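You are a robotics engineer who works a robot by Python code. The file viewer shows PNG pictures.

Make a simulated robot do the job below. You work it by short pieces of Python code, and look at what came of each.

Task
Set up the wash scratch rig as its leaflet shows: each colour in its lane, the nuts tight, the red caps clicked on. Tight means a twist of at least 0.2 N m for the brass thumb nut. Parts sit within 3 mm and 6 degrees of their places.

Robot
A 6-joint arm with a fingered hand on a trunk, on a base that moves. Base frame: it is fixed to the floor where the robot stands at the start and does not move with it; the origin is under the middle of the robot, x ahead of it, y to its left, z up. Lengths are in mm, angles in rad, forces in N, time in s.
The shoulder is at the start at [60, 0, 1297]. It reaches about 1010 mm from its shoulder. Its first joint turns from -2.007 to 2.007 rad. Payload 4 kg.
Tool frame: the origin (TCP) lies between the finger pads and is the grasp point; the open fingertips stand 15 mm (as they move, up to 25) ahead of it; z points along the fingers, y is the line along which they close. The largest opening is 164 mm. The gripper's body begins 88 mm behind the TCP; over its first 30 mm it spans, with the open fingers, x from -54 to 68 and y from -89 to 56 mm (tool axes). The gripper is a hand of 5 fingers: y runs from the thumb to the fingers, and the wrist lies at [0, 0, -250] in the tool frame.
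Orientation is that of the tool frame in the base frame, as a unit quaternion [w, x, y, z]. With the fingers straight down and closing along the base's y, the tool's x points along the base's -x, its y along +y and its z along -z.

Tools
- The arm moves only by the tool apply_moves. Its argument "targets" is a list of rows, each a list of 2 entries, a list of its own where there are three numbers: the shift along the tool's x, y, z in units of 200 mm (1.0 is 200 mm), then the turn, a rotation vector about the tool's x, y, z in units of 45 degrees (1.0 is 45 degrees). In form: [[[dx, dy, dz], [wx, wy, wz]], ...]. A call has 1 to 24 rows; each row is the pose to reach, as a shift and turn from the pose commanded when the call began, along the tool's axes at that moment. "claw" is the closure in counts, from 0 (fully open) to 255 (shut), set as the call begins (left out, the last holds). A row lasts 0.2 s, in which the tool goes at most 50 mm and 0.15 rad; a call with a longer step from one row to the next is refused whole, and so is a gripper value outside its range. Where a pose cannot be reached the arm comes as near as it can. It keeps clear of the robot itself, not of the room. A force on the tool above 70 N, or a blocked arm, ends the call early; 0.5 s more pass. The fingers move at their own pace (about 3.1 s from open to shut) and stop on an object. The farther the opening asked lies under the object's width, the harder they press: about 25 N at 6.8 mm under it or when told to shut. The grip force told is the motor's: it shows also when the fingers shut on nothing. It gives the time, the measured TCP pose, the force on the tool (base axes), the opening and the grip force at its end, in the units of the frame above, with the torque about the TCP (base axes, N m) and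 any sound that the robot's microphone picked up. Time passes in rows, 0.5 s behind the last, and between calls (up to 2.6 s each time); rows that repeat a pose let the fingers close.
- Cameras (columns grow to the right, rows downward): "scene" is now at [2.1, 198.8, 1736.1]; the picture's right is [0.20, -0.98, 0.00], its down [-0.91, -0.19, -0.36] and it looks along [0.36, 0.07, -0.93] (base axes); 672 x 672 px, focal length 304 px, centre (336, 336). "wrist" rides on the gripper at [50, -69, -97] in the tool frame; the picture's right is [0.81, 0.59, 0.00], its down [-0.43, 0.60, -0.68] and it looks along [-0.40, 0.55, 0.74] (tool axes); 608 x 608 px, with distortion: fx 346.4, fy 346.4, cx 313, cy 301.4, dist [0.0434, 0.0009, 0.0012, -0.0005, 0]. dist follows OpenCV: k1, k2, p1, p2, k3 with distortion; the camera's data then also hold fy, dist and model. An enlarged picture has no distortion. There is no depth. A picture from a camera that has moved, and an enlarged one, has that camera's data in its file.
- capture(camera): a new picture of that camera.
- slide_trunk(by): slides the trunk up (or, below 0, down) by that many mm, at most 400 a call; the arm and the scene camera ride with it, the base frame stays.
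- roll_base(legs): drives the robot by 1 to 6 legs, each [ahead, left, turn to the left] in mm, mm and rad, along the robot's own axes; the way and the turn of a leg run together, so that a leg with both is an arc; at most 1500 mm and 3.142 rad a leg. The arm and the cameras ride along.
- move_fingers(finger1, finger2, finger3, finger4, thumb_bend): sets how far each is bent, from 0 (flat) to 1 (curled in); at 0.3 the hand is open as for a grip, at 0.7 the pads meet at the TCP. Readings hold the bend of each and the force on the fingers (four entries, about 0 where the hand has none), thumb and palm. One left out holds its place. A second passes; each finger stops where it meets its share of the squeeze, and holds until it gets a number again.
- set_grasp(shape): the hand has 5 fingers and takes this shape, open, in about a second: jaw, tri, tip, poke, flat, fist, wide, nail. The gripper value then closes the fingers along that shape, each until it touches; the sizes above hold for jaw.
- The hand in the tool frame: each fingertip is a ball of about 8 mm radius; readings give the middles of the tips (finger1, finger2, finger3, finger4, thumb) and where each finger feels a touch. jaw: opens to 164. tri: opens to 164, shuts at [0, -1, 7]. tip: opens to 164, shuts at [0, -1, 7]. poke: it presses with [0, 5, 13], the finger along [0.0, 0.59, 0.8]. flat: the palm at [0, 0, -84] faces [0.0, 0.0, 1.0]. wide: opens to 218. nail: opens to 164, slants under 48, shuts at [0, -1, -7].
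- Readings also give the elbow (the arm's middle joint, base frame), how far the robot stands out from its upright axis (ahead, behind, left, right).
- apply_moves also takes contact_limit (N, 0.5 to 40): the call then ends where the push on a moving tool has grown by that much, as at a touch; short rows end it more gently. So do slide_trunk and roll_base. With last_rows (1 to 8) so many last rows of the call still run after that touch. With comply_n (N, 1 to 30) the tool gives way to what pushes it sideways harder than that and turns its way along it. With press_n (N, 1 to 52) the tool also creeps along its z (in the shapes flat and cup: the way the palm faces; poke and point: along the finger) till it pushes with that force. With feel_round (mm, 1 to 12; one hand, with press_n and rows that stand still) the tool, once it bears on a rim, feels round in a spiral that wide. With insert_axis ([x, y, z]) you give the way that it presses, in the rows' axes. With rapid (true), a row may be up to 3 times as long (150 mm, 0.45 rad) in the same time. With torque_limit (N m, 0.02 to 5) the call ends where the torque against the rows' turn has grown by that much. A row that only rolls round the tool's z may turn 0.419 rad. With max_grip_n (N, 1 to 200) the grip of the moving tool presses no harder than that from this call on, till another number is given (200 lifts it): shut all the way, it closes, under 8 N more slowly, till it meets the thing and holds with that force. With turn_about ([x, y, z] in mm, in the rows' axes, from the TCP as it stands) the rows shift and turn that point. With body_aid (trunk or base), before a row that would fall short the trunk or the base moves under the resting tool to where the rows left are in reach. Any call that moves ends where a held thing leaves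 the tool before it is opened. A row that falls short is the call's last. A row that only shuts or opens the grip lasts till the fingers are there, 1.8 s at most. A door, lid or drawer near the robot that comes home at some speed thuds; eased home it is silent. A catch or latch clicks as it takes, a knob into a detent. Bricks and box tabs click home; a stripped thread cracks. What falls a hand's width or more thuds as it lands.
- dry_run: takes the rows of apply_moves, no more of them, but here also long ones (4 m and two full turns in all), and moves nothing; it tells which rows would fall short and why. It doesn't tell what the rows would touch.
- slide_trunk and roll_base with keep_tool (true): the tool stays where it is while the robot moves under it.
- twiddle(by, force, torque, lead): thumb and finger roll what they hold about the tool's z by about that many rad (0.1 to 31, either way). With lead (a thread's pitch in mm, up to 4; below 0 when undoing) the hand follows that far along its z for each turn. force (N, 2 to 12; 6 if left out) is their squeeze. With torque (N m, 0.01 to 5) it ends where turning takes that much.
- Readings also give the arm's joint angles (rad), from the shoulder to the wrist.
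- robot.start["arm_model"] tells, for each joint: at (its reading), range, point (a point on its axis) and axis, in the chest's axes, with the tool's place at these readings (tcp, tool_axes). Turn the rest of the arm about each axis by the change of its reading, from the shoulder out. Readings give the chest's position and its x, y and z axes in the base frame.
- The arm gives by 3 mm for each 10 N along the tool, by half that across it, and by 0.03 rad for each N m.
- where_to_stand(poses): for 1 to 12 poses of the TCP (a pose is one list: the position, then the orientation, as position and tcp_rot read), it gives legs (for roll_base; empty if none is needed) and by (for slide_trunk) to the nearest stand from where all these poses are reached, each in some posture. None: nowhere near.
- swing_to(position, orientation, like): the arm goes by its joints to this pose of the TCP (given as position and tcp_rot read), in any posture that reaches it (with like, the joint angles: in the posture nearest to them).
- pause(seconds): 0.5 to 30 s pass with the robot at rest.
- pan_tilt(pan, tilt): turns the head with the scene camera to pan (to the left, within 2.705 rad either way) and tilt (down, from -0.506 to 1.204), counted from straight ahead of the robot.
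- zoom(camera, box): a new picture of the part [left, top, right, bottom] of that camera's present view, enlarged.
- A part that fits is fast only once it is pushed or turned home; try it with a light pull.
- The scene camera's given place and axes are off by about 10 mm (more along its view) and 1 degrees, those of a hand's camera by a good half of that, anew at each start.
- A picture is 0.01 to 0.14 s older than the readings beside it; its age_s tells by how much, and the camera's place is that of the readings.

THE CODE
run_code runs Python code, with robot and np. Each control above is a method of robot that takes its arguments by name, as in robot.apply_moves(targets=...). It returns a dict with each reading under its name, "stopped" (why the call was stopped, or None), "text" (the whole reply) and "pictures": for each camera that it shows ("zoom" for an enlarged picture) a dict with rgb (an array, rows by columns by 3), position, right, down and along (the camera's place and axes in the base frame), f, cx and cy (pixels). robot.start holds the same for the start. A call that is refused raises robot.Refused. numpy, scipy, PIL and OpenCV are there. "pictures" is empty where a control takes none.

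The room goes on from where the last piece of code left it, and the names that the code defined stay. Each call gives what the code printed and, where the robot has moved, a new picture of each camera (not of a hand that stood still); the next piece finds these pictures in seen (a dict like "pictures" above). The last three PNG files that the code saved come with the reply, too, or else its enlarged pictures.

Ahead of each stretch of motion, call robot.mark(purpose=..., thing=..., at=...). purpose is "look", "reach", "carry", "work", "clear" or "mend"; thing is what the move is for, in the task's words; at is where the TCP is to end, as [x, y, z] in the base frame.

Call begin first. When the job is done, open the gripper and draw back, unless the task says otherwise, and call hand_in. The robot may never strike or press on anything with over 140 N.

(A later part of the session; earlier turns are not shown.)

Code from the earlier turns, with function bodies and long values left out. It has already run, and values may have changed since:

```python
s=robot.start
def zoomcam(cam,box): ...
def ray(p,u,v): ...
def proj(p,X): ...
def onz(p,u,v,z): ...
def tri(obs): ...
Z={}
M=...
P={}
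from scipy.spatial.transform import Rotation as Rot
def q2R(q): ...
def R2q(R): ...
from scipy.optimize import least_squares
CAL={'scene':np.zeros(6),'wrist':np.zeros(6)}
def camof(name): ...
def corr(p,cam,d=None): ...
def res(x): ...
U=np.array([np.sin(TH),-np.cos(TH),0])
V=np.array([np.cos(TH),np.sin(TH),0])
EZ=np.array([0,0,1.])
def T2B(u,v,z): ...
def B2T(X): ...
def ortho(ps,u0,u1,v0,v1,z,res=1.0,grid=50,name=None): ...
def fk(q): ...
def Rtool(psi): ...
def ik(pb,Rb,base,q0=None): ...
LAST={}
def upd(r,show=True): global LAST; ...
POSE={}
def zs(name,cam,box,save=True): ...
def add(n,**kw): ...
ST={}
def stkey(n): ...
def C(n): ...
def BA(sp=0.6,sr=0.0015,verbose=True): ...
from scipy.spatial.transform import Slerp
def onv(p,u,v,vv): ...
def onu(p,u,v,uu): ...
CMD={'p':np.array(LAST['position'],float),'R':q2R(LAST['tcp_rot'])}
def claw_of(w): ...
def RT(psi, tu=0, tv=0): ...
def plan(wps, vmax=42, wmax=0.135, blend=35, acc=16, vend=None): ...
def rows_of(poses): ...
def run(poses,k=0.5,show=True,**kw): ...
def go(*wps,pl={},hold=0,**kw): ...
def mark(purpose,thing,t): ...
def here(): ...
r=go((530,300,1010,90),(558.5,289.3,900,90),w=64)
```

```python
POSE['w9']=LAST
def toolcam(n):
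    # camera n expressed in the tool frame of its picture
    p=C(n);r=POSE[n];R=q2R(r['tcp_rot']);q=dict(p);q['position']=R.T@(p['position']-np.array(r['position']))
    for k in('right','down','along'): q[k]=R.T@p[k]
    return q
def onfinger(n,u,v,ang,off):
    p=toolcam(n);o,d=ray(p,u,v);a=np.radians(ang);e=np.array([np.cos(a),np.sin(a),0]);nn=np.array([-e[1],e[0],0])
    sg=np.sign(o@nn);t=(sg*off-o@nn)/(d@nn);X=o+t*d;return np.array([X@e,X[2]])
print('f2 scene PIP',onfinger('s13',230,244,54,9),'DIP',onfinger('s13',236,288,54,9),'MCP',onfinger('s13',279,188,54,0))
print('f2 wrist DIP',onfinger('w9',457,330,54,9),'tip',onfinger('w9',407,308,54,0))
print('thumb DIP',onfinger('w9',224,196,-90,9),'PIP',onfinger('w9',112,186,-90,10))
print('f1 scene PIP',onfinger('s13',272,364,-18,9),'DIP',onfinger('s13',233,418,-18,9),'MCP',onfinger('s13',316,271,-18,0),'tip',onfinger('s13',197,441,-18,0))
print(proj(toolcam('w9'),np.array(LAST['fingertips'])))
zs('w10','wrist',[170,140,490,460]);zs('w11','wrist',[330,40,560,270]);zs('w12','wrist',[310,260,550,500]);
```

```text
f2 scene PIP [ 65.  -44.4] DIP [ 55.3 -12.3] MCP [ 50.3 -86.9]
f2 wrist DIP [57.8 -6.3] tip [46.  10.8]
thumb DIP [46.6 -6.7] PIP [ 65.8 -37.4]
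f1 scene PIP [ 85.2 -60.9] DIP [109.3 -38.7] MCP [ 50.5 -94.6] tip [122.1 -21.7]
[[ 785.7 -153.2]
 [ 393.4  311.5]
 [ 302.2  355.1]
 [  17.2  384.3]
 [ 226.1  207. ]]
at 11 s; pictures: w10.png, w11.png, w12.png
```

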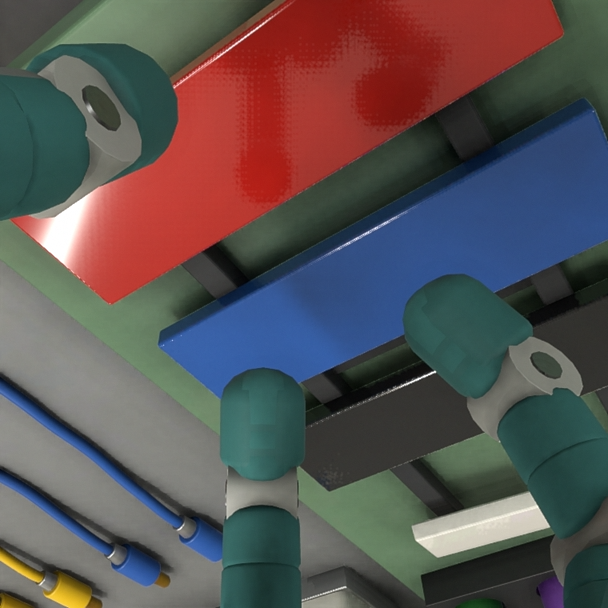

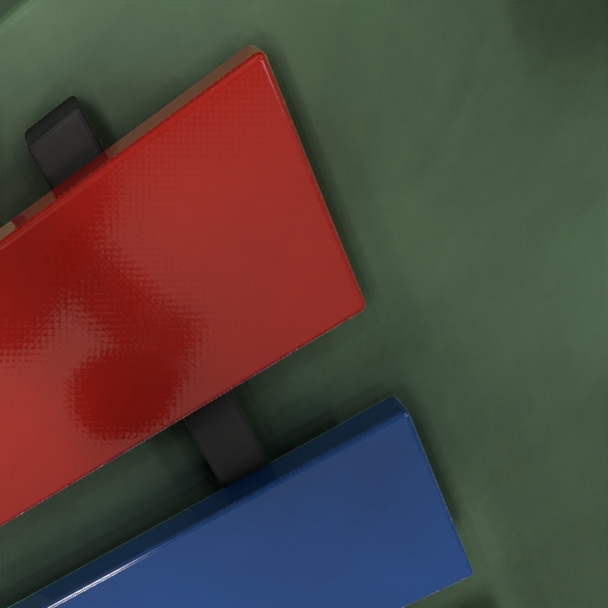

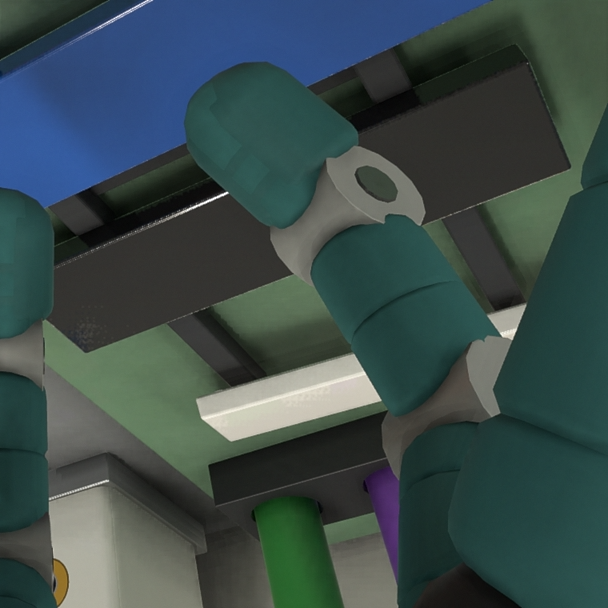

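```python
add('w11',red_fl=(265,52),red_bl=(367,309),blue_fl=(409,412),blue_bl=(473,574))
add('w10',red_br=(109,304),blue_fr=(160,344))
add('w12',blk_fl=(530,62),blk_bl=(571,167),blk_br=(88,353),wh_fr=(199,418),wh_br=(232,442))
add('w9',hg=(440,539))
add('s13',blk_bl=(62,252),blk_fl=(100,300),blue_bl=(119,332),blue_fl=(160,382),red_bl=(179,416),red_fl=(222,469),wh_fr=(206,116),wh_br=(179,79),wt1=(89.5,495.5))
BA(verbose=[k for k in M if k[:3] in('red','blu','blk','wh_','stu','pos','lb1','lk2')])
print(proj(toolcam('w10'),np.array(LAST['fingertips'])))
print('f2 wrist DIP',onfinger('w9',457,330,54,9),'thumb DIP',onfinger('w9',224,196,-90,9),'PIP',onfinger('w9',112,186,-90,10))
print(toolcam('w10')['position'])
```

```text
cost 84.8 n 481 scene [ 0.6  4.9 -3.2] [-0.82, 0.02, 0.89] wrist [ 0.3 -1.7  1.3] [0.18, 0.72, -0.56] sd [0.9 1.1 1.1]
  st s [ 0.  -0.  -0.3] [0.02, -0.0, 0.0]
  st s [ 0.  -0.1  0.6] [-0.01, 0.01, -0.01]
  st s [-0.   0.1 -0.1] [-0.01, -0.0, 0.02]
  st w [ 0.3 -0.6 -0.2] [0.06, -0.01, 0.08]
  st w [-0.3  0.7 -0.2] [-0.08, -0.01, -0.05]
  st w [ 0.  -0.1  0.5] [0.01, 0.04, -0.03]
red_fr [633.8 266.5 835.7] [1.2 1.  1.7] [0.3 0.5]
red_fl [484.5 265.5 835.7] [0.8 0.7 1.7] [3.5 2.4 0.1 3.8]
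red_bl [484.5 309.8 835.7] [0.8 0.8 1.7] [0.4 3.3 0.9 2. ]
red_br [634.2 309.7 835.8] [1.2 1.1 1.7] [1.8 1.1 0.5]
blue_fr [633.3 333.2 835.7] [1.2 1.1 1.7] [0.4 0.7 0.9]
blue_fl [484.4 332.8 835.7] [0.9 0.8 1.7] [0.3 2.  0.8 2.8]
blue_bl [484.3 376.6 835.7] [0.9 0.9 1.7] [0.5 1.  0.2 2.4]
blue_br [634.  377.  835.8] [1.3 1.2 1.7] [0.4 0.6]
blk_fr [633.7 400.6 835.8] [1.3 1.2 1.7] [0.6 0.7]
blk_fl [484.2 399.9 835.8] [1.  0.9 1.7] [1.1 0.5 0.5 1.7]
blk_bl [484.1 443.3 835.7] [1.  1.  1.7] [0.9 1.8 0.4 1.9]
blk_br [633.3 444.4 835.8] [1.4 1.3 1.7] [0.5 1.9 1.5]
wh_fr [615.8 489.5 843.9] [1.5 1.3 1.9] [0.6 2.  1.1 3.  1.9]
wh_fl [468.5 511.5 838.1] [1.3 1.2 2. ] [0.3 0.5 0.6]
wh_bl [475.  553.6 827.6] [1.5 1.3 2.1] [0.2 0.3 0.6]
wh_br [622.2 530.2 834. ] [1.5 1.5 1.9] [0.7 0.2 1.3 0.9 0.4]
postR [409.3 451.8 924.4] [1.  0.9 1.6] [1.4 0.7 0.4 0.7]
studFR [409.3 390.  896.9] [0.9 0.7 1.6] [0.2 0.3 0.1 0.3]
studBR [408.9 513.7 896.8] [1.2 1.  1.6] [0.7 0.6 0.3 1.1]
lb1 [377.1 355.7 864.9] [0.9 0.7 1.6] [1.  1.6 0.2 2.3]
lk2 [132.3 355.5 865. ] [1.2 1.2 1.6] [0.7 1.6 0.6]
studFL [100.3 388.6 896.9] [1.3 1.3 1.6] [0.7 1.8 0.7]
postL [ 99.7 450.7 924.5] [1.4 1.3 1.6] [0.4 0.8 1. ]
studBL [ 99.6 512.5 896.9] [1.5 1.4 1.6] [0.4 0.9 0.3]
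[[1100.1 -486.5]
 [ 432.1  320. ]
 [ 256.5  403.7]
 [-271.5  452.7]
 [ 114.2  118. ]]
f2 wrist DIP [55.4 -8.7] thumb DIP [ 47.3 -11.1] PIP [ 65.7 -40.6]
[ 50.4 -67.2 -95.4]
at 11 s; pictures: none, as the robot has not moved
```

```python
def bend_of(r): return float(0.3+(90-r)/205)
def fing(**kw):
    r=upd(robot.move_fingers(**kw));print('  tips',r['fingertips'],r['bend'],[l for l in r['text'].split('\n') if l.split(':')[0] not in s]);return r
r=fing(finger1=0.26,finger4=0.26,finger2=bend_of(41.4),finger3=bend_of(41.4),thumb_bend=bend_of(34.5))
Z['w13']=robot.capture(camera='wrist')['pictures']['wrist'];POSE['w13']=LAST
```

```text
t=11.9 T [558.9 288.7 900.6] psi 90.3 tilt [-0.1 -0.1] F [-0.  -0.1 -0.4] Tq [-0.01, 0.04, 0.01] w 76.9 g 0.2 ff [0.0, 0.0, 0.0, 0.0, 0.1, 0.0] stop: None 
  tips [[91.9, -29.5, 3.8], [25.3, 34.1, 7.2], [-24.5, 34.9, 6.4], [-92.1, -29.1, 5.1], [-0.3, -34.7, 7.0]] [0.25, 0.53, 0.53, 0.25, 0.57] ['mean force: [-0.21, 0.34, -0.15]']
at 12 s; pictures: scene, wrist
```

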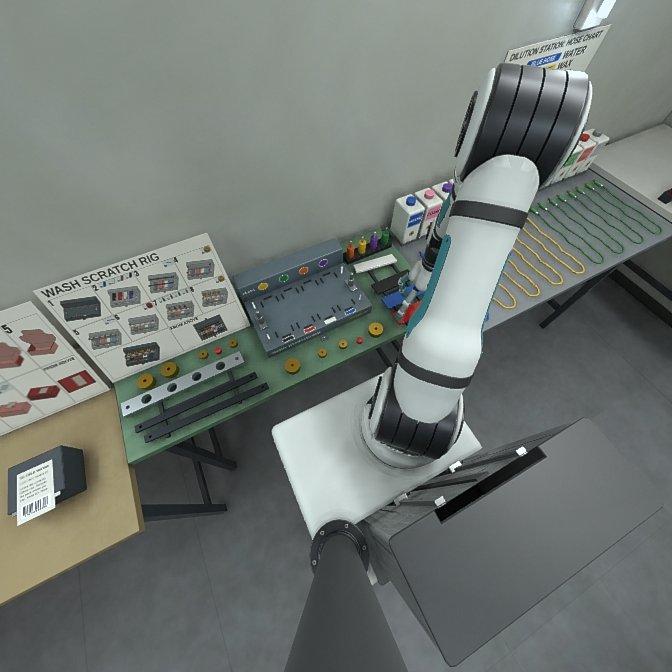

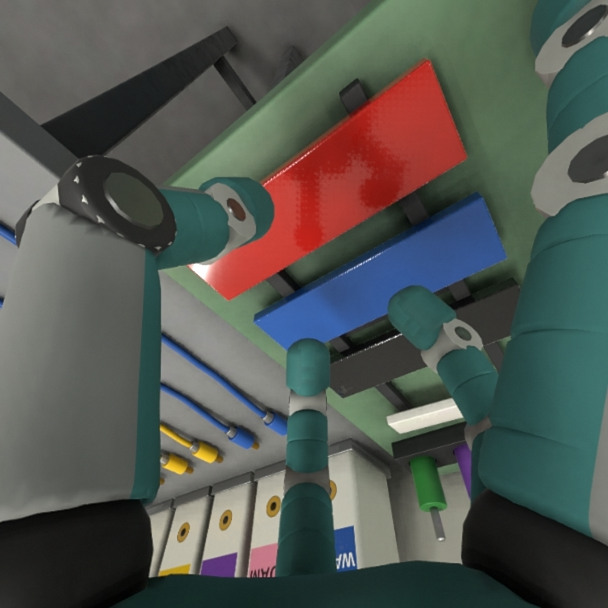

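```python
mark('reach','red panel',(552.8,287.9,841.7))
r=go((552.8,287.9,865,90.2),(552.8,287.9,841.7),pl=dict(vmax=25,vend=8,blend=10))
zs('w14','wrist',[150,130,470,450]);zs('w15','wrist',[190,170,330,310])
Z['w16']=robot.capture(camera='wrist')['pictures']['wrist'];POSE['w16']=LAST
print(r['fingertips'])
print(proj(C('w16'),[P[k] for k in('red_fr','red_fl','red_bl','red_br','blue_fr','blue_fl','blue_bl','blue_br')]))
```

```text
t=13.2 T [553.  286.5 841.8] psi 90.3 tilt [-0.2 -0.1] F [ 0.5  0.4 -0.1] Tq [-0.01, -0.02, 0.0] w 76.2 g 0.2 ff [0.1, 0.2, 0.1, 0.0, 0.0, 0.1] stop: None 
  | ["joints allow a turn about the tool's z of: [3.665, -2.094]"]
[[91.0, -29.2, 4.2], [25.3, 34.1, 7.2], [-24.5, 34.9, 6.4], [-91.0, -28.8, 3.6], [-0.3, -34.7, 7.0]]
[[129.9 338.9]
 [470.  122.3]
 [512.3 238.2]
 [204.2 385.7]
 [237.7 405.6]
 [528.7 281.5]
 [553.2 344.4]
 [286.4 437.6]]
at 13 s; pictures: scene, wrist, w14.png, w15.png
```

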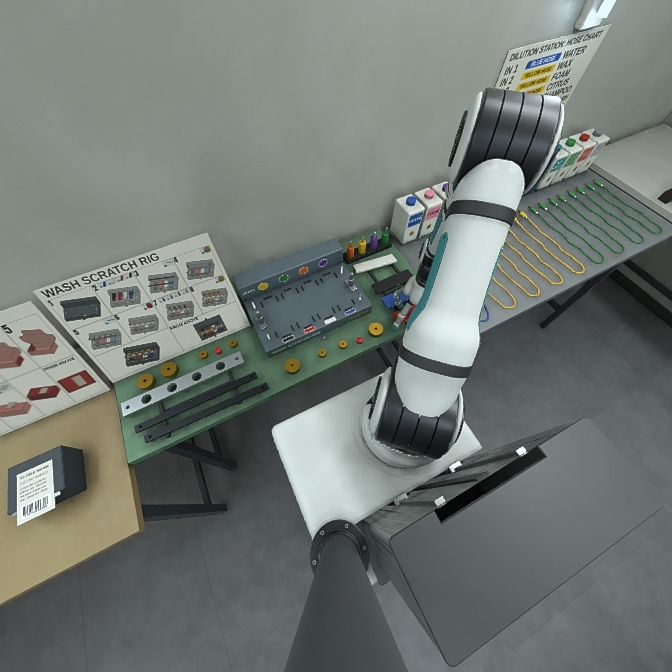

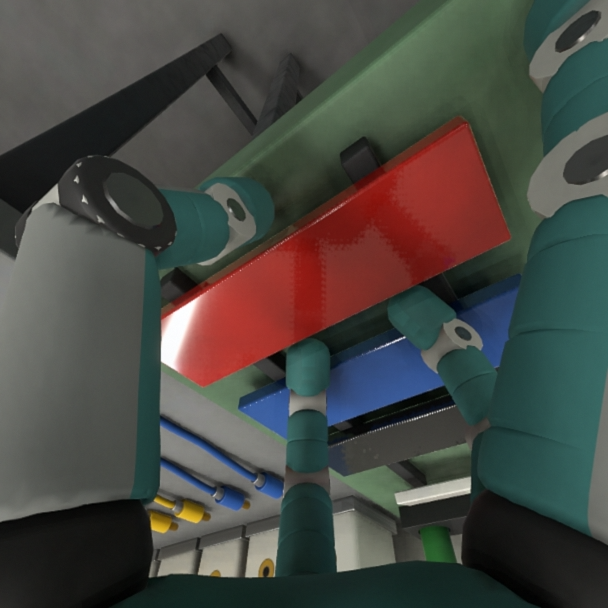

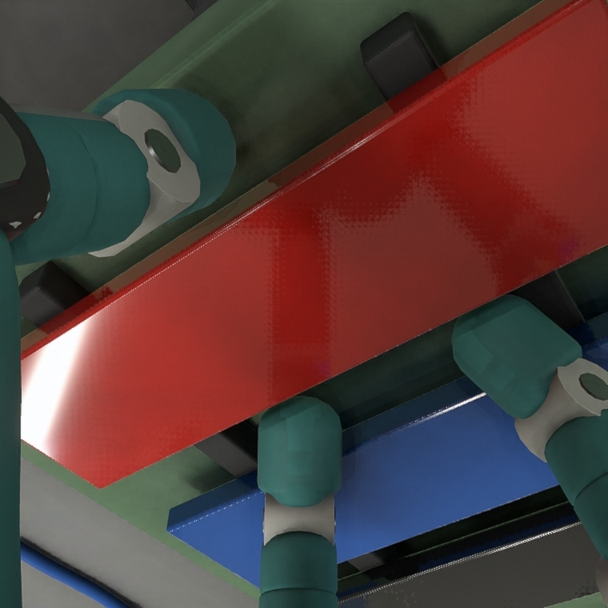

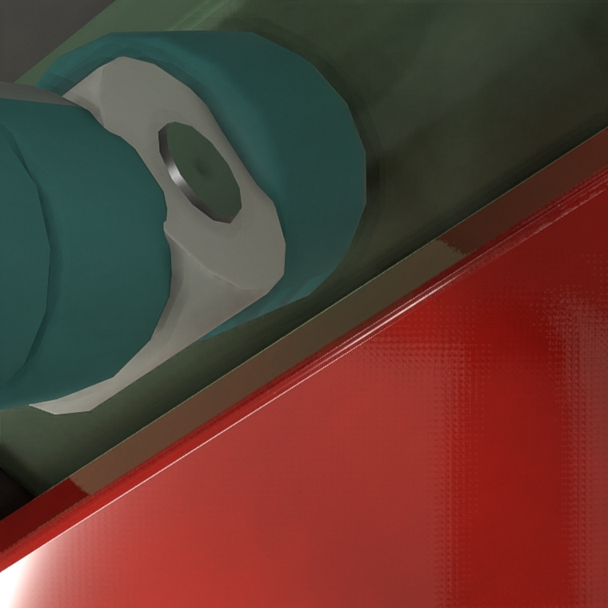

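```python
r=fing(finger2=0.60,finger3=0.60,thumb_bend=0.63)
print(r['text'])
```

```text
t=14.4 T [553.2 287.4 842.7] psi 90.3 tilt [-0.1 -0. ] F [ 0.6 -1.3  3.5] Tq [0.09, -0.06, 0.0] w 76.3 g 15.8 ff [0.0, 7.8, 7.6, 0.0, 16.4, 0.1] stop: None 
  tips [[91.0, -29.2, 4.2], [20.9, 32.3, 8.6], [-21.0, 33.2, 9.6], [-91.0, -28.8, 3.6], [-0.5, -22.2, 7.3]] [0.26, 0.54, 0.54, 0.26, 0.63] ['mean force: [-0.04, -0.21, 1.87]', 'touch: [-, [21.5, 26.9, 8.8], [-20.7, 26.7, 9.4], -, [-0.5, -17.6, 7.3]]']
time: 14.4
position: [614.8, -103.4, 842.7]
tcp_rot: [-0.001, 0.315, 0.949, 0.0]
ft_force: [-0.3, -1.4, 3.5]
mean force: [-0.04, -0.21, 1.87]
wrist_torque: [0.04, -0.1, 0.0]
gripper_width: 76.3
finger_force: 15.8
shape: fingers
bend: [0.26, 0.54, 0.54, 0.26, 0.63]
finger forces: [0.0, 7.8, 7.6, 0.0, 16.4, 0.1]
fingertips: [[91.0, -29.2, 4.2], [20.9, 32.3, 8.6], [-21.0, 33.2, 9.6], [-91.0, -28.8, 3.6], [-0.5, -22.2, 7.3]]
touch: [-, [21.5, 26.9, 8.8], [-20.7, 26.7, 9.4], -, [-0.5, -17.6, 7.3]]
joint angles: [0.768, 0.693, 0.0, 2.065, 0.007, 0.386, -0.785]
elbow: [431.0, -132.8, 1452.1]
trunk travel left (down, up): [-735.0, 255.0]
robot x, y, heading: [138.3, -218.1, 0.918]
stands out: [446.0, 313.0, 308.0, 410.0]
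chest position: [141.4, -216.5, 1206.7]
chest axes: [[0.6083, 0.7937, -0.0008], [-0.7937, 0.6083, 0.0004], [0.0007, 0.0004, 1.0]]
head pan, tilt: [-0.449, 1.051]
at 14 s; pictures: scene, wrist
```

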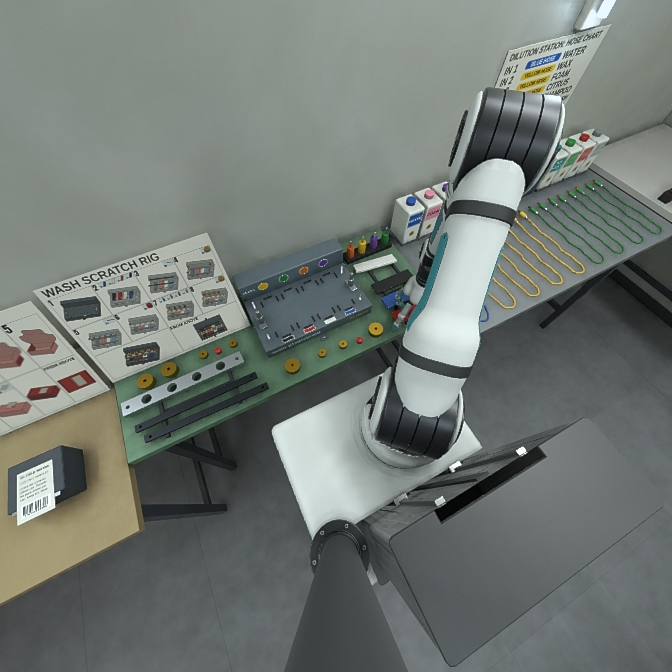

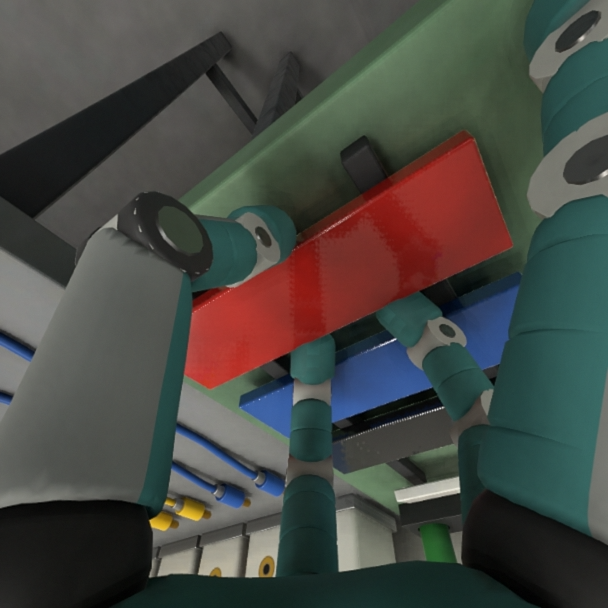

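```python
def cap(n,cam='wrist'):
    Z[n]=robot.capture(camera=cam)['pictures'][cam];POSE[n]=LAST;return Z[n]
mark('carry','red panel',(225,444,877))
r=go((553,288,900,90.3),(480,330,975),(300,420,975,175),(225,438,945,180.2),(225,438,893))
cap('w17');zs('w18','wrist',[400,90,560,290]);zs('w19','wrist',[150,290,330,470]);zs('s14','scene',[255,255,367,367]);print(r['fingertips'])
```

```text
off by [ 2.4 -1.   2.1] [-0.1  0.1 -0.2]
t=19.0 T [227.4 437.  895.1] psi 180.0 tilt [-0.1 -0.1] F [ 0.9  0.7 -0.6] Tq [0.05, -0.01, 0.03] w 76.4 g 16.0 ff [0.0, 8.3, 7.6, 0.0, 15.9, 0.0] stop: None 
  | ['touch: [-, [20.1, 29.1, 9.2], [-20.7, 28.9, 8.9], -, [-0.4, -16.4, 6.2]]', "joints allow a turn about the tool's z of: [4.538, -1.396]"]
[[91.0, -29.2, 4.2], [19.8, 34.1, 9.2], [-21.2, 33.9, 10.0], [-91.0, -28.8, 3.6], [-0.3, -20.8, 6.3]]
at 19 s; pictures: scene, wrist, w18.png, w19.png, s14.png
```

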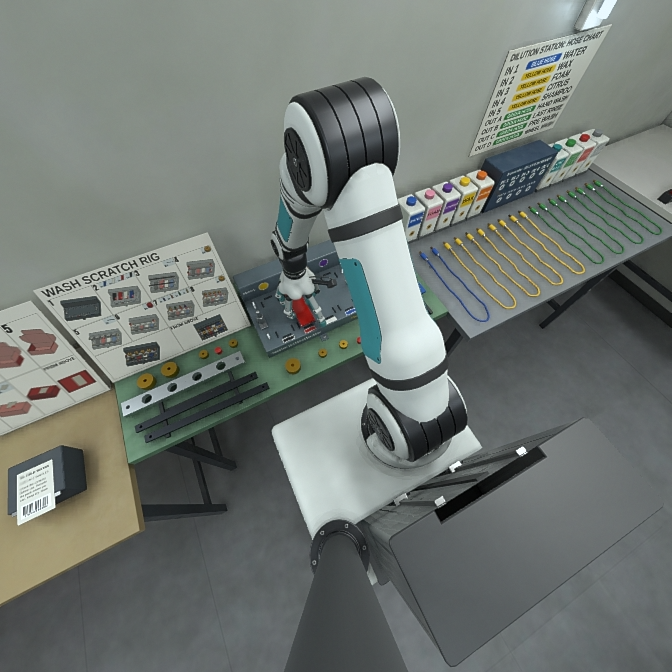

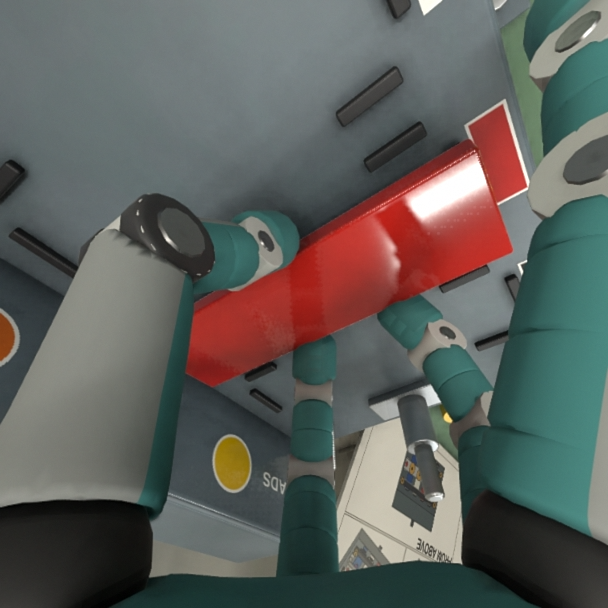

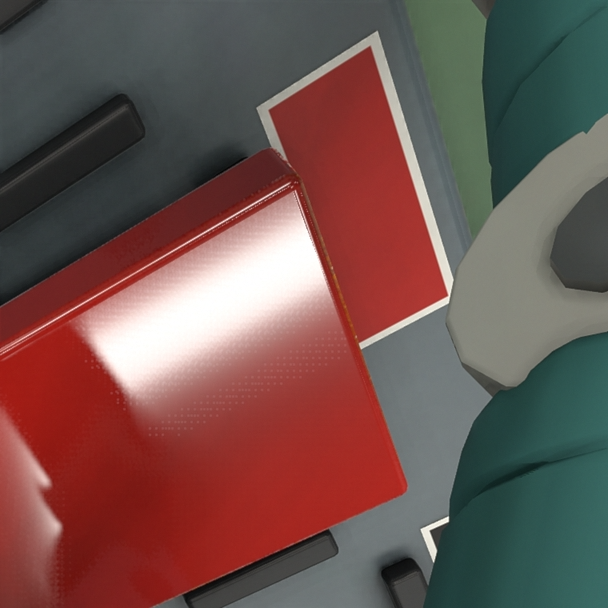

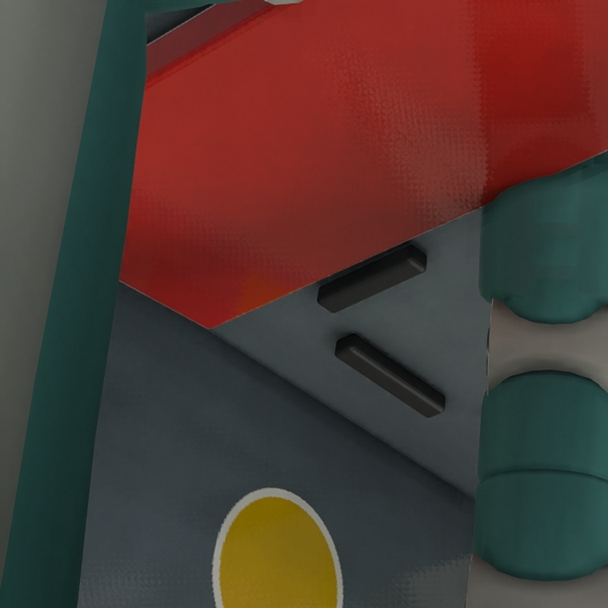

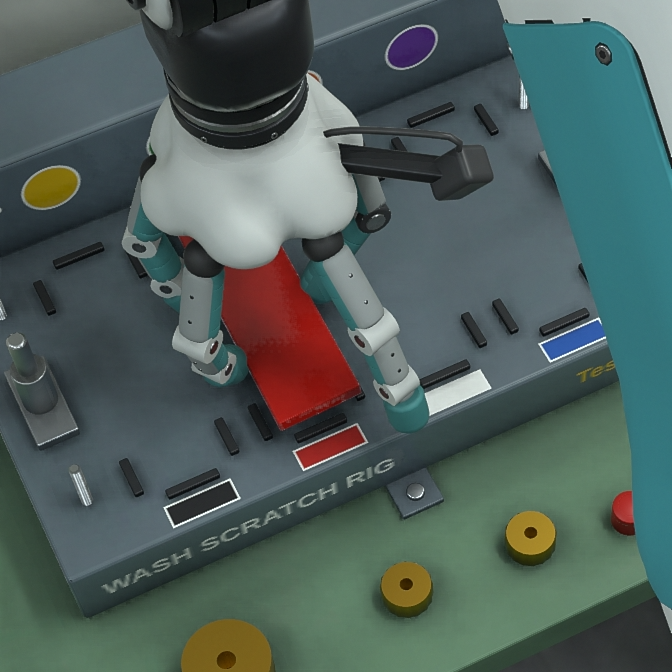

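```python
add('w16',red_fl=(468.3,122.5),red_bl=(511,238),red_br=(204,386),blue_fr=(238.5,407))
add('w18',lr1=(377,31),lr4=(257,108),lk4=(421,529));add('w17',postL=(434,496.5))
add('s14',lr1=(368,440),lr2=(302,469),lr3=(293,451),lr4=(360,425),lk1=(240,497),lk2=(172,528),lk3=(164,509),lk4=(232,479),studFL=(75,470),postL=(14,341),screw=(415.5,491),nut1=(531,532.5),nut2=(406,583.5),wt2=(226.5,660))
BA(verbose=[k for k in M if k[:3] in('red','stu','pos') or k[:2] in('lr','lk','lb')])
def fitbody(obs,x0,prior=None):
    # obs: (picture, u, v, model point); pose = table-frame position and rotation vector
    TB=np.stack([U,V,EZ],1);cs={o[0]:C(o[0]) for o in obs}
    def f(x):
        R=Rot.from_rotvec(x[3:]).as_matrix();r=[]
        for n,u,v,m in obs: r+=list(proj(cs[n],TB@(x[:3]+R@np.array(m,float)))[0]-[u,v])
        if prior: r+=list(prior(x[:3],R))
        return np.array(r)
    so=least_squares(f,np.array(x0,float),x_scale=[1,1,1,.01,.01,.01]);print('  res',so.fun)
    return so.x[:3],Rot.from_rotvec(so.x[3:]).as_matrix()
pp,RR=fitbody([('w18',299,180,(22,-74.8,0)),('s14',361,386,(22,-74.8,0)),('w18',407,490,(-22,-74.8,0)),('s14',280,425,(-22,-74.8,0)),('w19',210,329,(-22,74.8,0)),('w18',273,147,(22,-74.8,-6))],[220,445,885,0,0,0])
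print(pp,np.degrees(Rot.from_matrix(RR).as_rotvec()))
print(B2T(tri([(C('w18'),299,180),(C('s14'),361,386)])[0]),B2T(tri([(C('w18'),407,490),(C('s14'),280,425)])[0]))
ortho([C('w17'),C('w18'),C('w19')],120,320,340,560,868,0.25,grid=10,name='deck')
```

```text
cost 98.7 n 543 scene [ 0.8  4.9 -2.6] [-0.83, 0.03, 0.88] wrist [ 0.1 -1.6  1.4] [0.21, 0.74, -0.54] sd [0.8 1.  1. ]
  st s [ 0.  -0.  -0.4] [0.02, -0.0, -0.01]
  st s [ 0.  -0.1  0.4] [-0.01, 0.0, -0.02]
  st s [0.  0.  0.1] [-0.01, 0.0, 0.03]
  st s [-0.   0.1 -0.1] [-0.0, -0.0, 0.01]
  st w [ 0.2 -0.6 -0.1] [0.06, -0.02, 0.05]
  st w [-0.   0.1  0.1] [-0.01, -0.01, 0.0]
  st w [ 0.1 -0.  -0.1] [0.02, -0.01, 0.04]
  st w [-0.4  0.7 -0.1] [-0.09, -0.01, -0.07]
  st w [ 0.  -0.2  0.3] [0.02, 0.06, -0.04]
red_fr [634.1 266.4 835.7] [1.  0.9 1.5] [0.3 0.5]
red_fl [484.8 265.4 835.7] [0.6 0.7 1.5] [3.3 2.5 0.1 3.9 0.3]
red_bl [484.7 309.6 835.7] [0.6 0.7 1.5] [0.3 3.2 0.9 2.  0.3]
red_br [634.4 309.6 835.8] [1.  1.  1.5] [1.9 1.1 0.5 0.1]
postR [409.5 451.8 924.2] [0.8 0.8 1.4] [1.3 0.6 0.5 0.8]
studFR [409.5 389.8 896.8] [0.7 0.7 1.5] [0.3 0.3 0.2 0.3]
studBR [409.1 513.5 896.7] [1.  0.9 1.5] [0.7 0.5 0.2 1.1]
lb1 [377.4 355.5 865. ] [0.7 0.6 1.5] [1.  1.7 0.3 2.4]
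lb2 [341.8 355.6 865.1] [0.7 0.6 1.5] [0.2 0.7 0.5 1.2]
lb3 [341.8 368.3 865.2] [0.7 0.6 1.5] [1.  1.1 0.8 1.9]
lb4 [377.8 368.6 865. ] [0.7 0.6 1.5] [0.3 1.9 0.5 1.5]
lr1 [238.2 354.8 865.1] [0.7 0.6 1.5] [0.1 1.4 0.9 2.1 0.4 2.9]
lr2 [202.5 355.2 865.1] [0.8 0.7 1.5] [1.2 1.1 0.5 2.  1.9]
lr3 [202.6 368.  865.2] [0.8 0.7 1.5] [3.  0.4 0.2 2.2 0.5]
lr4 [238.1 367.5 865. ] [0.7 0.6 1.5] [0.9 1.1 2.  0.2 2.9]
lk1 [168.1 354.8 865.1] [0.9 0.7 1.5] [0.4 2.3 0.5 1.8]
lk2 [132.3 355.2 865.1] [0.9 0.8 1.5] [0.8 1.3 1.  0.8]
lk3 [132.8 367.7 865.1] [1.  0.8 1.5] [0.5 2.3 0.5 2. ]
lk4 [168.6 367.3 865. ] [0.9 0.7 1.5] [1.1 1.6 1.  0.5 0.9]
studFL [100.6 388.2 896.8] [1.1 0.9 1.5] [1.2 1.5 1.  0.7]
postL [ 99.7 450.5 924.3] [1.2 1.  1.4] [0.4 0.4 1.7 0.8 1.2]
studBL [ 99.9 512.2 896.8] [1.3 1.  1.5] [0.6 0.9 0.2]
  res [-1.5 -1.6 -1.3 -0.8  1.2 -1.6 -0.4 -0.4 -0.7 -0.2  1.2  2.7]
[221.  445.9 889.2] [-1.1 -5.4  0.2]
[243.2 370.9 892.6] [199.3 371.  888.5]
at 19 s; pictures: deck.png
```

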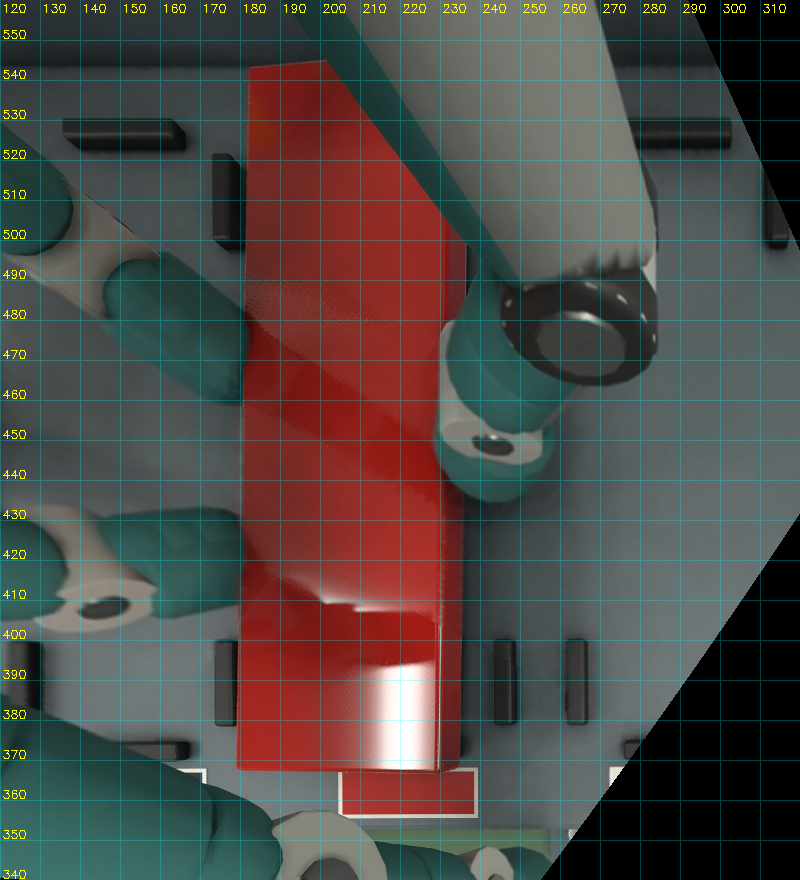

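```python
TB=np.stack([U,V,EZ],1)
def rv(a,b,c): return Rot.from_rotvec(np.radians([a,b,c])).as_matrix()
def handfor(p_now,R_now,p_des,R_des):
    # hand pose (table position, base rotation) that brings the held thing from its present pose to the wanted one
    D=R_des@R_now.T;h=here();return np.array(p_des)+D@(h-np.array(p_now)),TB@D@TB.T@CMD['R']
def lower(dz,limit=4,step=2.0,**kw):
    n=int(np.ceil(abs(dz)/step));ps=[(CMD['p']-EZ*dz*(i+1)/n,CMD['R']) for i in range(n)]
    return run(ps,contact_limit=limit,**kw)
LANE={1:(150.4,450.2),2:(220.1,450.5),3:(289.8,450.8),4:(359.5,451.2)}
h,Rh=handfor(pp,RR,(220.1,450.5,880),rv(0,-2,0.27));print(h)
r=go((*h,Rh),pl=dict(vmax=8))
r=lower(9,limit=4,step=1.5)
cap('w20');zs('w21','wrist',[370,60,560,290]);zs('w22','wrist',[150,290,330,470]);zs('s15','scene',[265,265,355,355]);print(r['fingertips'])
```

```text
[225.6 442.  884.4]
  off by [-1.2  0.7  1.5] [ 0.2 -0.4 -0.2]
t=19.7 T [224.4 442.7 885.9] psi -180.0 tilt [-3.   1.2] F [ 0.3 -0.4  0.1] Tq [-0.04, -0.03, -0.01] w 76.4 g 15.5 ff [0.0, 8.3, 7.6, 0.1, 16.0, 0.0] stop: None 
  | ['touch: [-, [20.0, 29.0, 8.9], [-21.0, 29.1, 8.8], -, [0.8, -15.4, 5.5]]', "joints allow a turn about the tool's z of: [4.712, -1.222]"]
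t=21.1 T [222.2 443.8 884.2] psi 179.9 tilt [-3.   1.2] F [-0.9 -0.1  4.6] Tq [-0.06, -0.12, -0.01] w 76.0 g 10.8 ff [0.1, 4.3, 3.8, 0.1, 13.3, 0.0] stop: stopped in row 4: the force on the tool changed by as much as was asked; the commanded pose now lies on the row's line, as far along as the tool got 
  | ['touch: [-, [19.4, 22.7, 8.3], [-21.3, 21.9, 10.0], -, [1.7, -24.7, 12.0]]', "joints allow a turn about the tool's z of: [4.712, -1.222]", "stopped in row 4: the force on the tool changed by as much as was asked; the commanded pose now lies on the row's line, as far along as the tool got"]
[[91.0, -29.2, 4.2], [20.1, 28.7, 8.0], [-21.6, 29.8, 9.1], [-91.0, -28.8, 3.6], [-0.3, -28.2, 8.5]]
at 21 s; pictures: scene, wrist, w21.png, w22.png, s15.png
```

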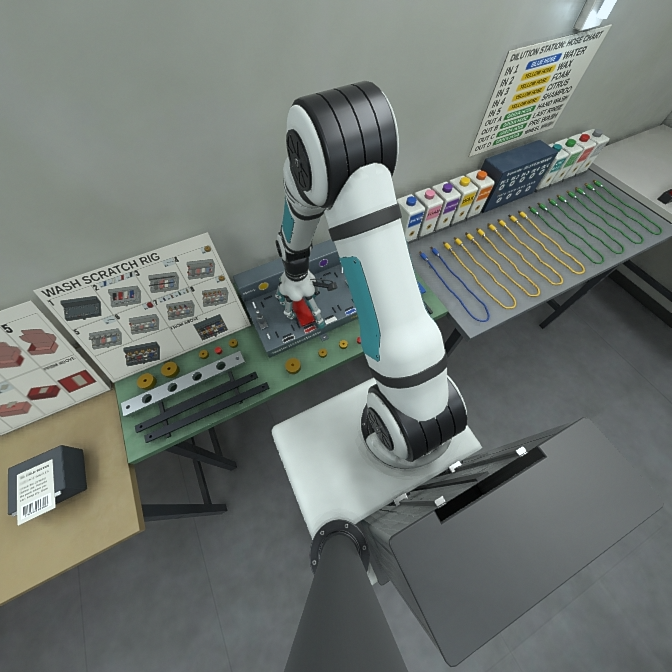

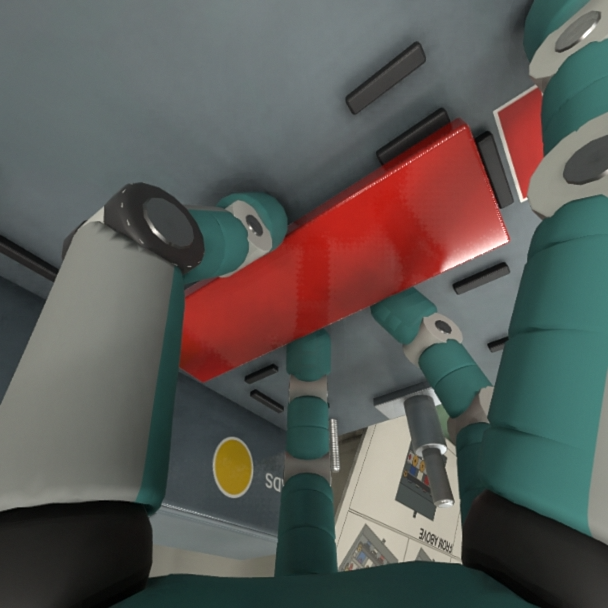

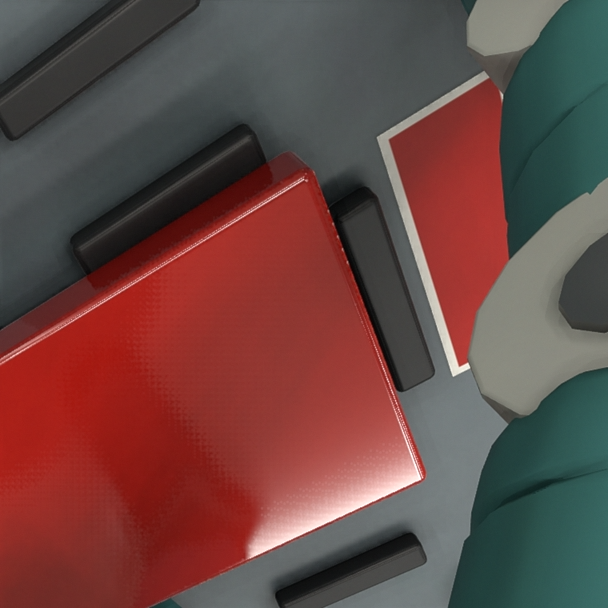

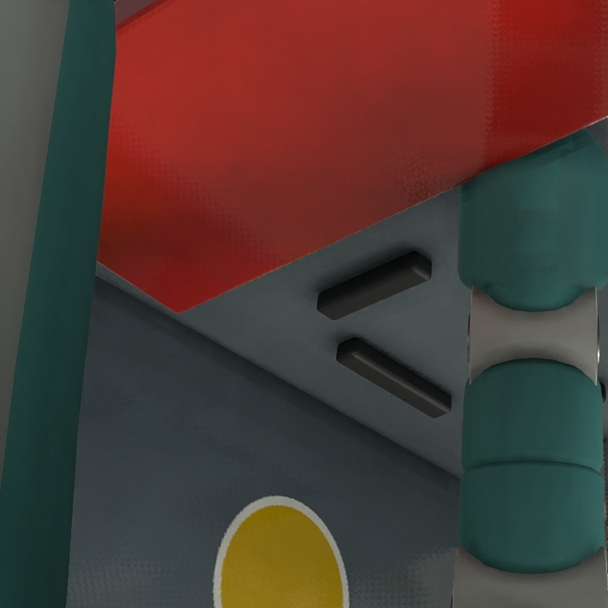

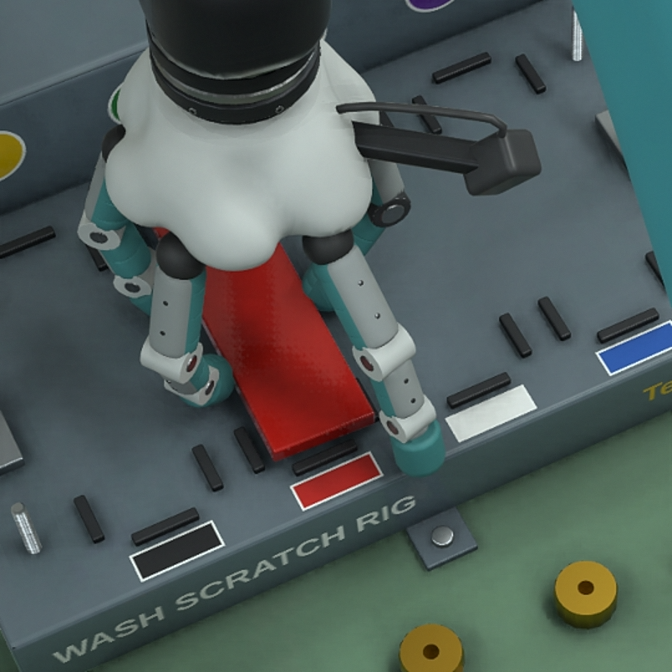

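```python
def fitcam(n,obs,sp=0.6,sr=0.0015):
    # refine this picture's pose noise from known points
    cam=camof(n[0] if isinstance(n,list) else n);key=stkey(obs[0][0])
    def f(d): return np.r_[d[:3]/sp,d[3:]/sr,np.concatenate([proj(corr(Z[m],cam,CAL[cam]+d),P[k] if isinstance(k,str) else T2B(*k))[0]-[u,v] for m,k,u,v in obs])/1.2]
    so=least_squares(f,np.zeros(6),x_scale=[1,1,1,.002,.002,.002]);ST[key]=so.x;print('  cam',so.x[:3],np.round(np.degrees(so.x[3:]),2).tolist(),so.fun[6:]*1.2)
fitcam('w20',[('w21','lr4',377,136),('w21','lr3',453,377),('w20','postL',445,503)])
fitcam('s15',[('s15','lr1',384,474),('s15','lr2',301,510),('s15','lr3',291,488),('s15','lk2',141,581),('s15','lk4',214,521),('s15','nut1',586,587),('s15','nut2',431,651.5),('s15','studFL',18,508)])
pp,RR=fitbody([('w21',315,171,(22,-74.8,0)),('s15',375,411,(22,-74.8,0)),('w21',428,477,(-22,-74.8,0)),('s15',273,452,(-22,-74.8,0)),('w22',178,314,(-22,74.8,0)),('w21',294,150,(22,-74.8,-6))],[220,445,885,0,0,0])
print(pp,np.degrees(Rot.from_matrix(RR).as_rotvec()))
print(B2T(tri([(C('w21'),315,171),(C('s15'),375,411)])[0]),B2T(tri([(C('w21'),428,477),(C('s15'),273,452)])[0]))
```

```text
cam [0.2 1.  0.9] [-0.01, -0.08, 0.08] [ 2.4  0.6 -2.6 -0.2 -1.  -0.1]
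  cam [-0.  0.  0.] [-0.01, -0.0, 0.02] [-0.1  1.9  1.9  0.2 -0.9 -2.7 -0.5  0.1 -0.8 -0.4 -0.2  0.4 -0.2 -0.1  0.7  0.6]
  res [-1.5 -0.2  0.5  0.6  0.4 -0.6  2.5  0.5 -0.4 -0.1  1.4  1.4]
[223.5 451.3 878.5] [ 0.1  1.9 -0. ]
[245.5 376.5 878.1] [200.9 376.9 879. ]
at 21 s; pictures: none, as the robot has not moved
```

```python
def shift(du,dv,dz,n=2,**kw):
    d=T2B(du,dv,dz);return run([(CMD['p']+d*(i+1)/n,CMD['R']) for i in range(n)],k=0,**kw)
r=shift(-3.0,-0.8,0.5)
cap('w20');zs('w21','wrist',[370,60,560,290]);zs('w22','wrist',[150,290,330,470]);zs('s15','scene',[265,265,355,355]);print(r['fingertips'])
```

```text
off by [ 2.8  0.7 -1.2] [0. 0. 0.]
t=21.7 T [222.  443.6 883.5] psi 179.9 tilt [-3.   1.2] F [ 1.3 -0.3  2.6] Tq [-0.0, -0.11, 0.02] w 75.9 g 9.7 ff [0.0, 4.3, 3.8, 0.0, 11.4, 0.0] stop: None 
  | ['touch: [-, [19.5, 23.4, 7.7], [-20.8, 22.8, 9.0], -, [1.2, -24.0, 11.1]]', "joints allow a turn about the tool's z of: [4.712, -1.222]"]
[[91.0, -29.2, 4.2], [20.1, 28.7, 8.0], [-21.6, 29.8, 9.1], [-91.0, -28.8, 3.6], [0.4, -27.0, 8.8]]
at 22 s; pictures: scene, wrist, w21.png, w22.png, s15.png
```

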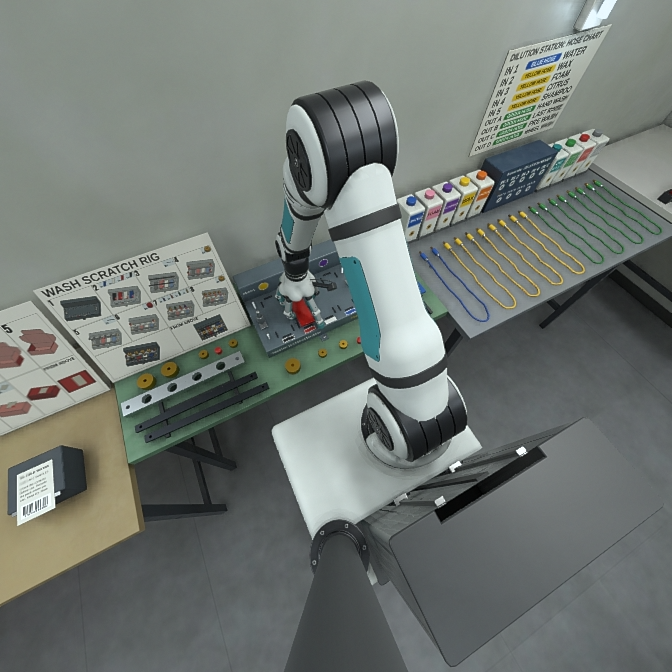

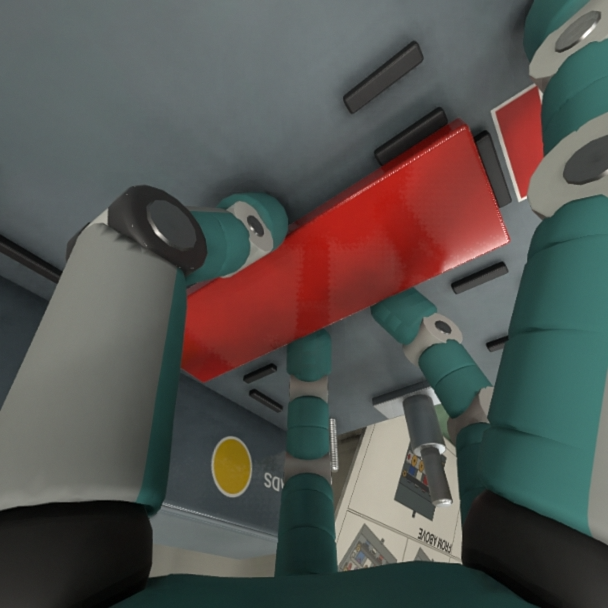

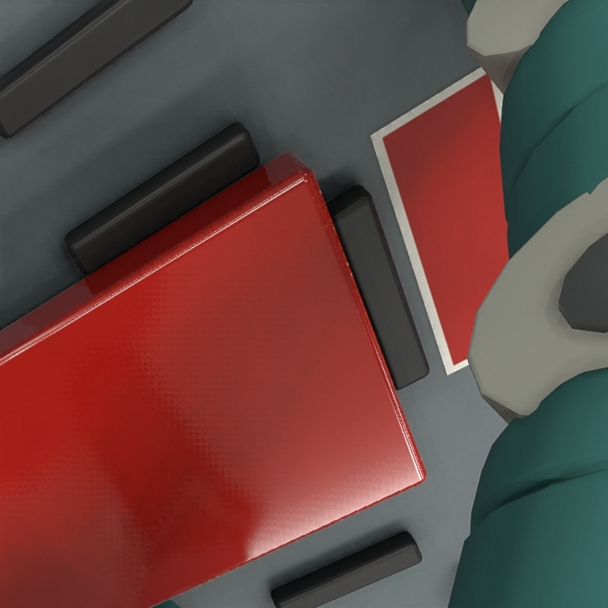

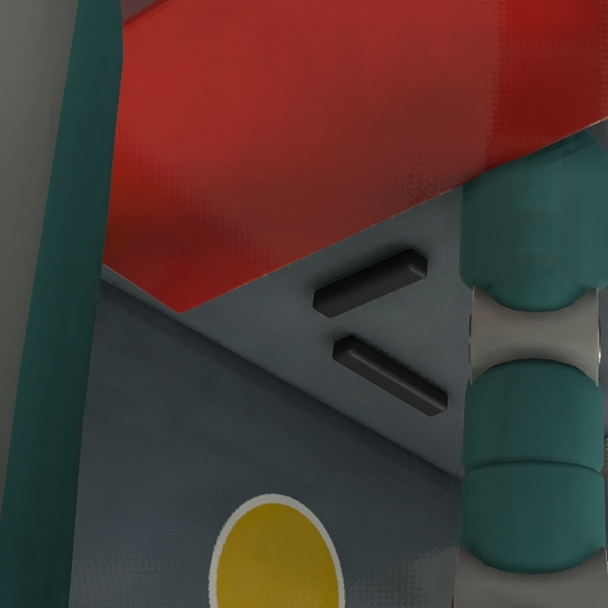

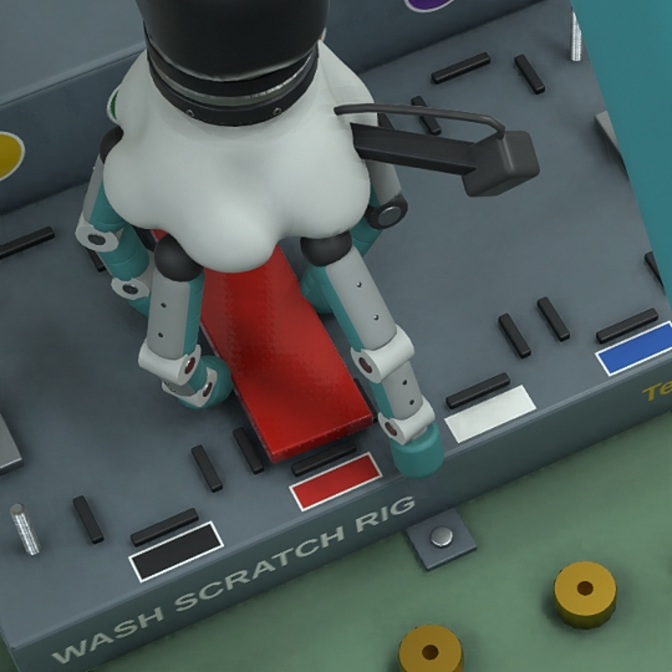

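```python
mark('clear','red panel',(222,440,950))
r=fing(finger2=bend_of(43),finger3=bend_of(43))
cap('w20');zs('w21','wrist',[370,60,560,290]);zs('s15','scene',[265,265,355,355]);
```

```text
t=22.7 T [221.4 441.7 881.1] psi -180.0 tilt [-3.1  1.3] F [-0.5  1.5  0. ] Tq [-0.01, 0.0, 0.0] w 76.9 g 4.5 ff [0.0, 1.9, 3.0, 0.0, 4.6, 0.0] stop: None 
  tips [[91.0, -29.2, 4.2], [31.1, 40.7, 7.0], [-29.1, 38.0, 9.4], [-91.0, -28.8, 3.6], [0.1, -16.9, 4.2]] [0.26, 0.49, 0.5, 0.26, 0.63] ['mean force: [-0.04, -0.04, 0.6]', 'touch: [-, [31.0, 34.0, 6.7], [-29.5, 33.1, 8.3], -, [0.1, -11.8, 5.1]]']
at 23 s; pictures: scene, wrist, w21.png, s15.png
```

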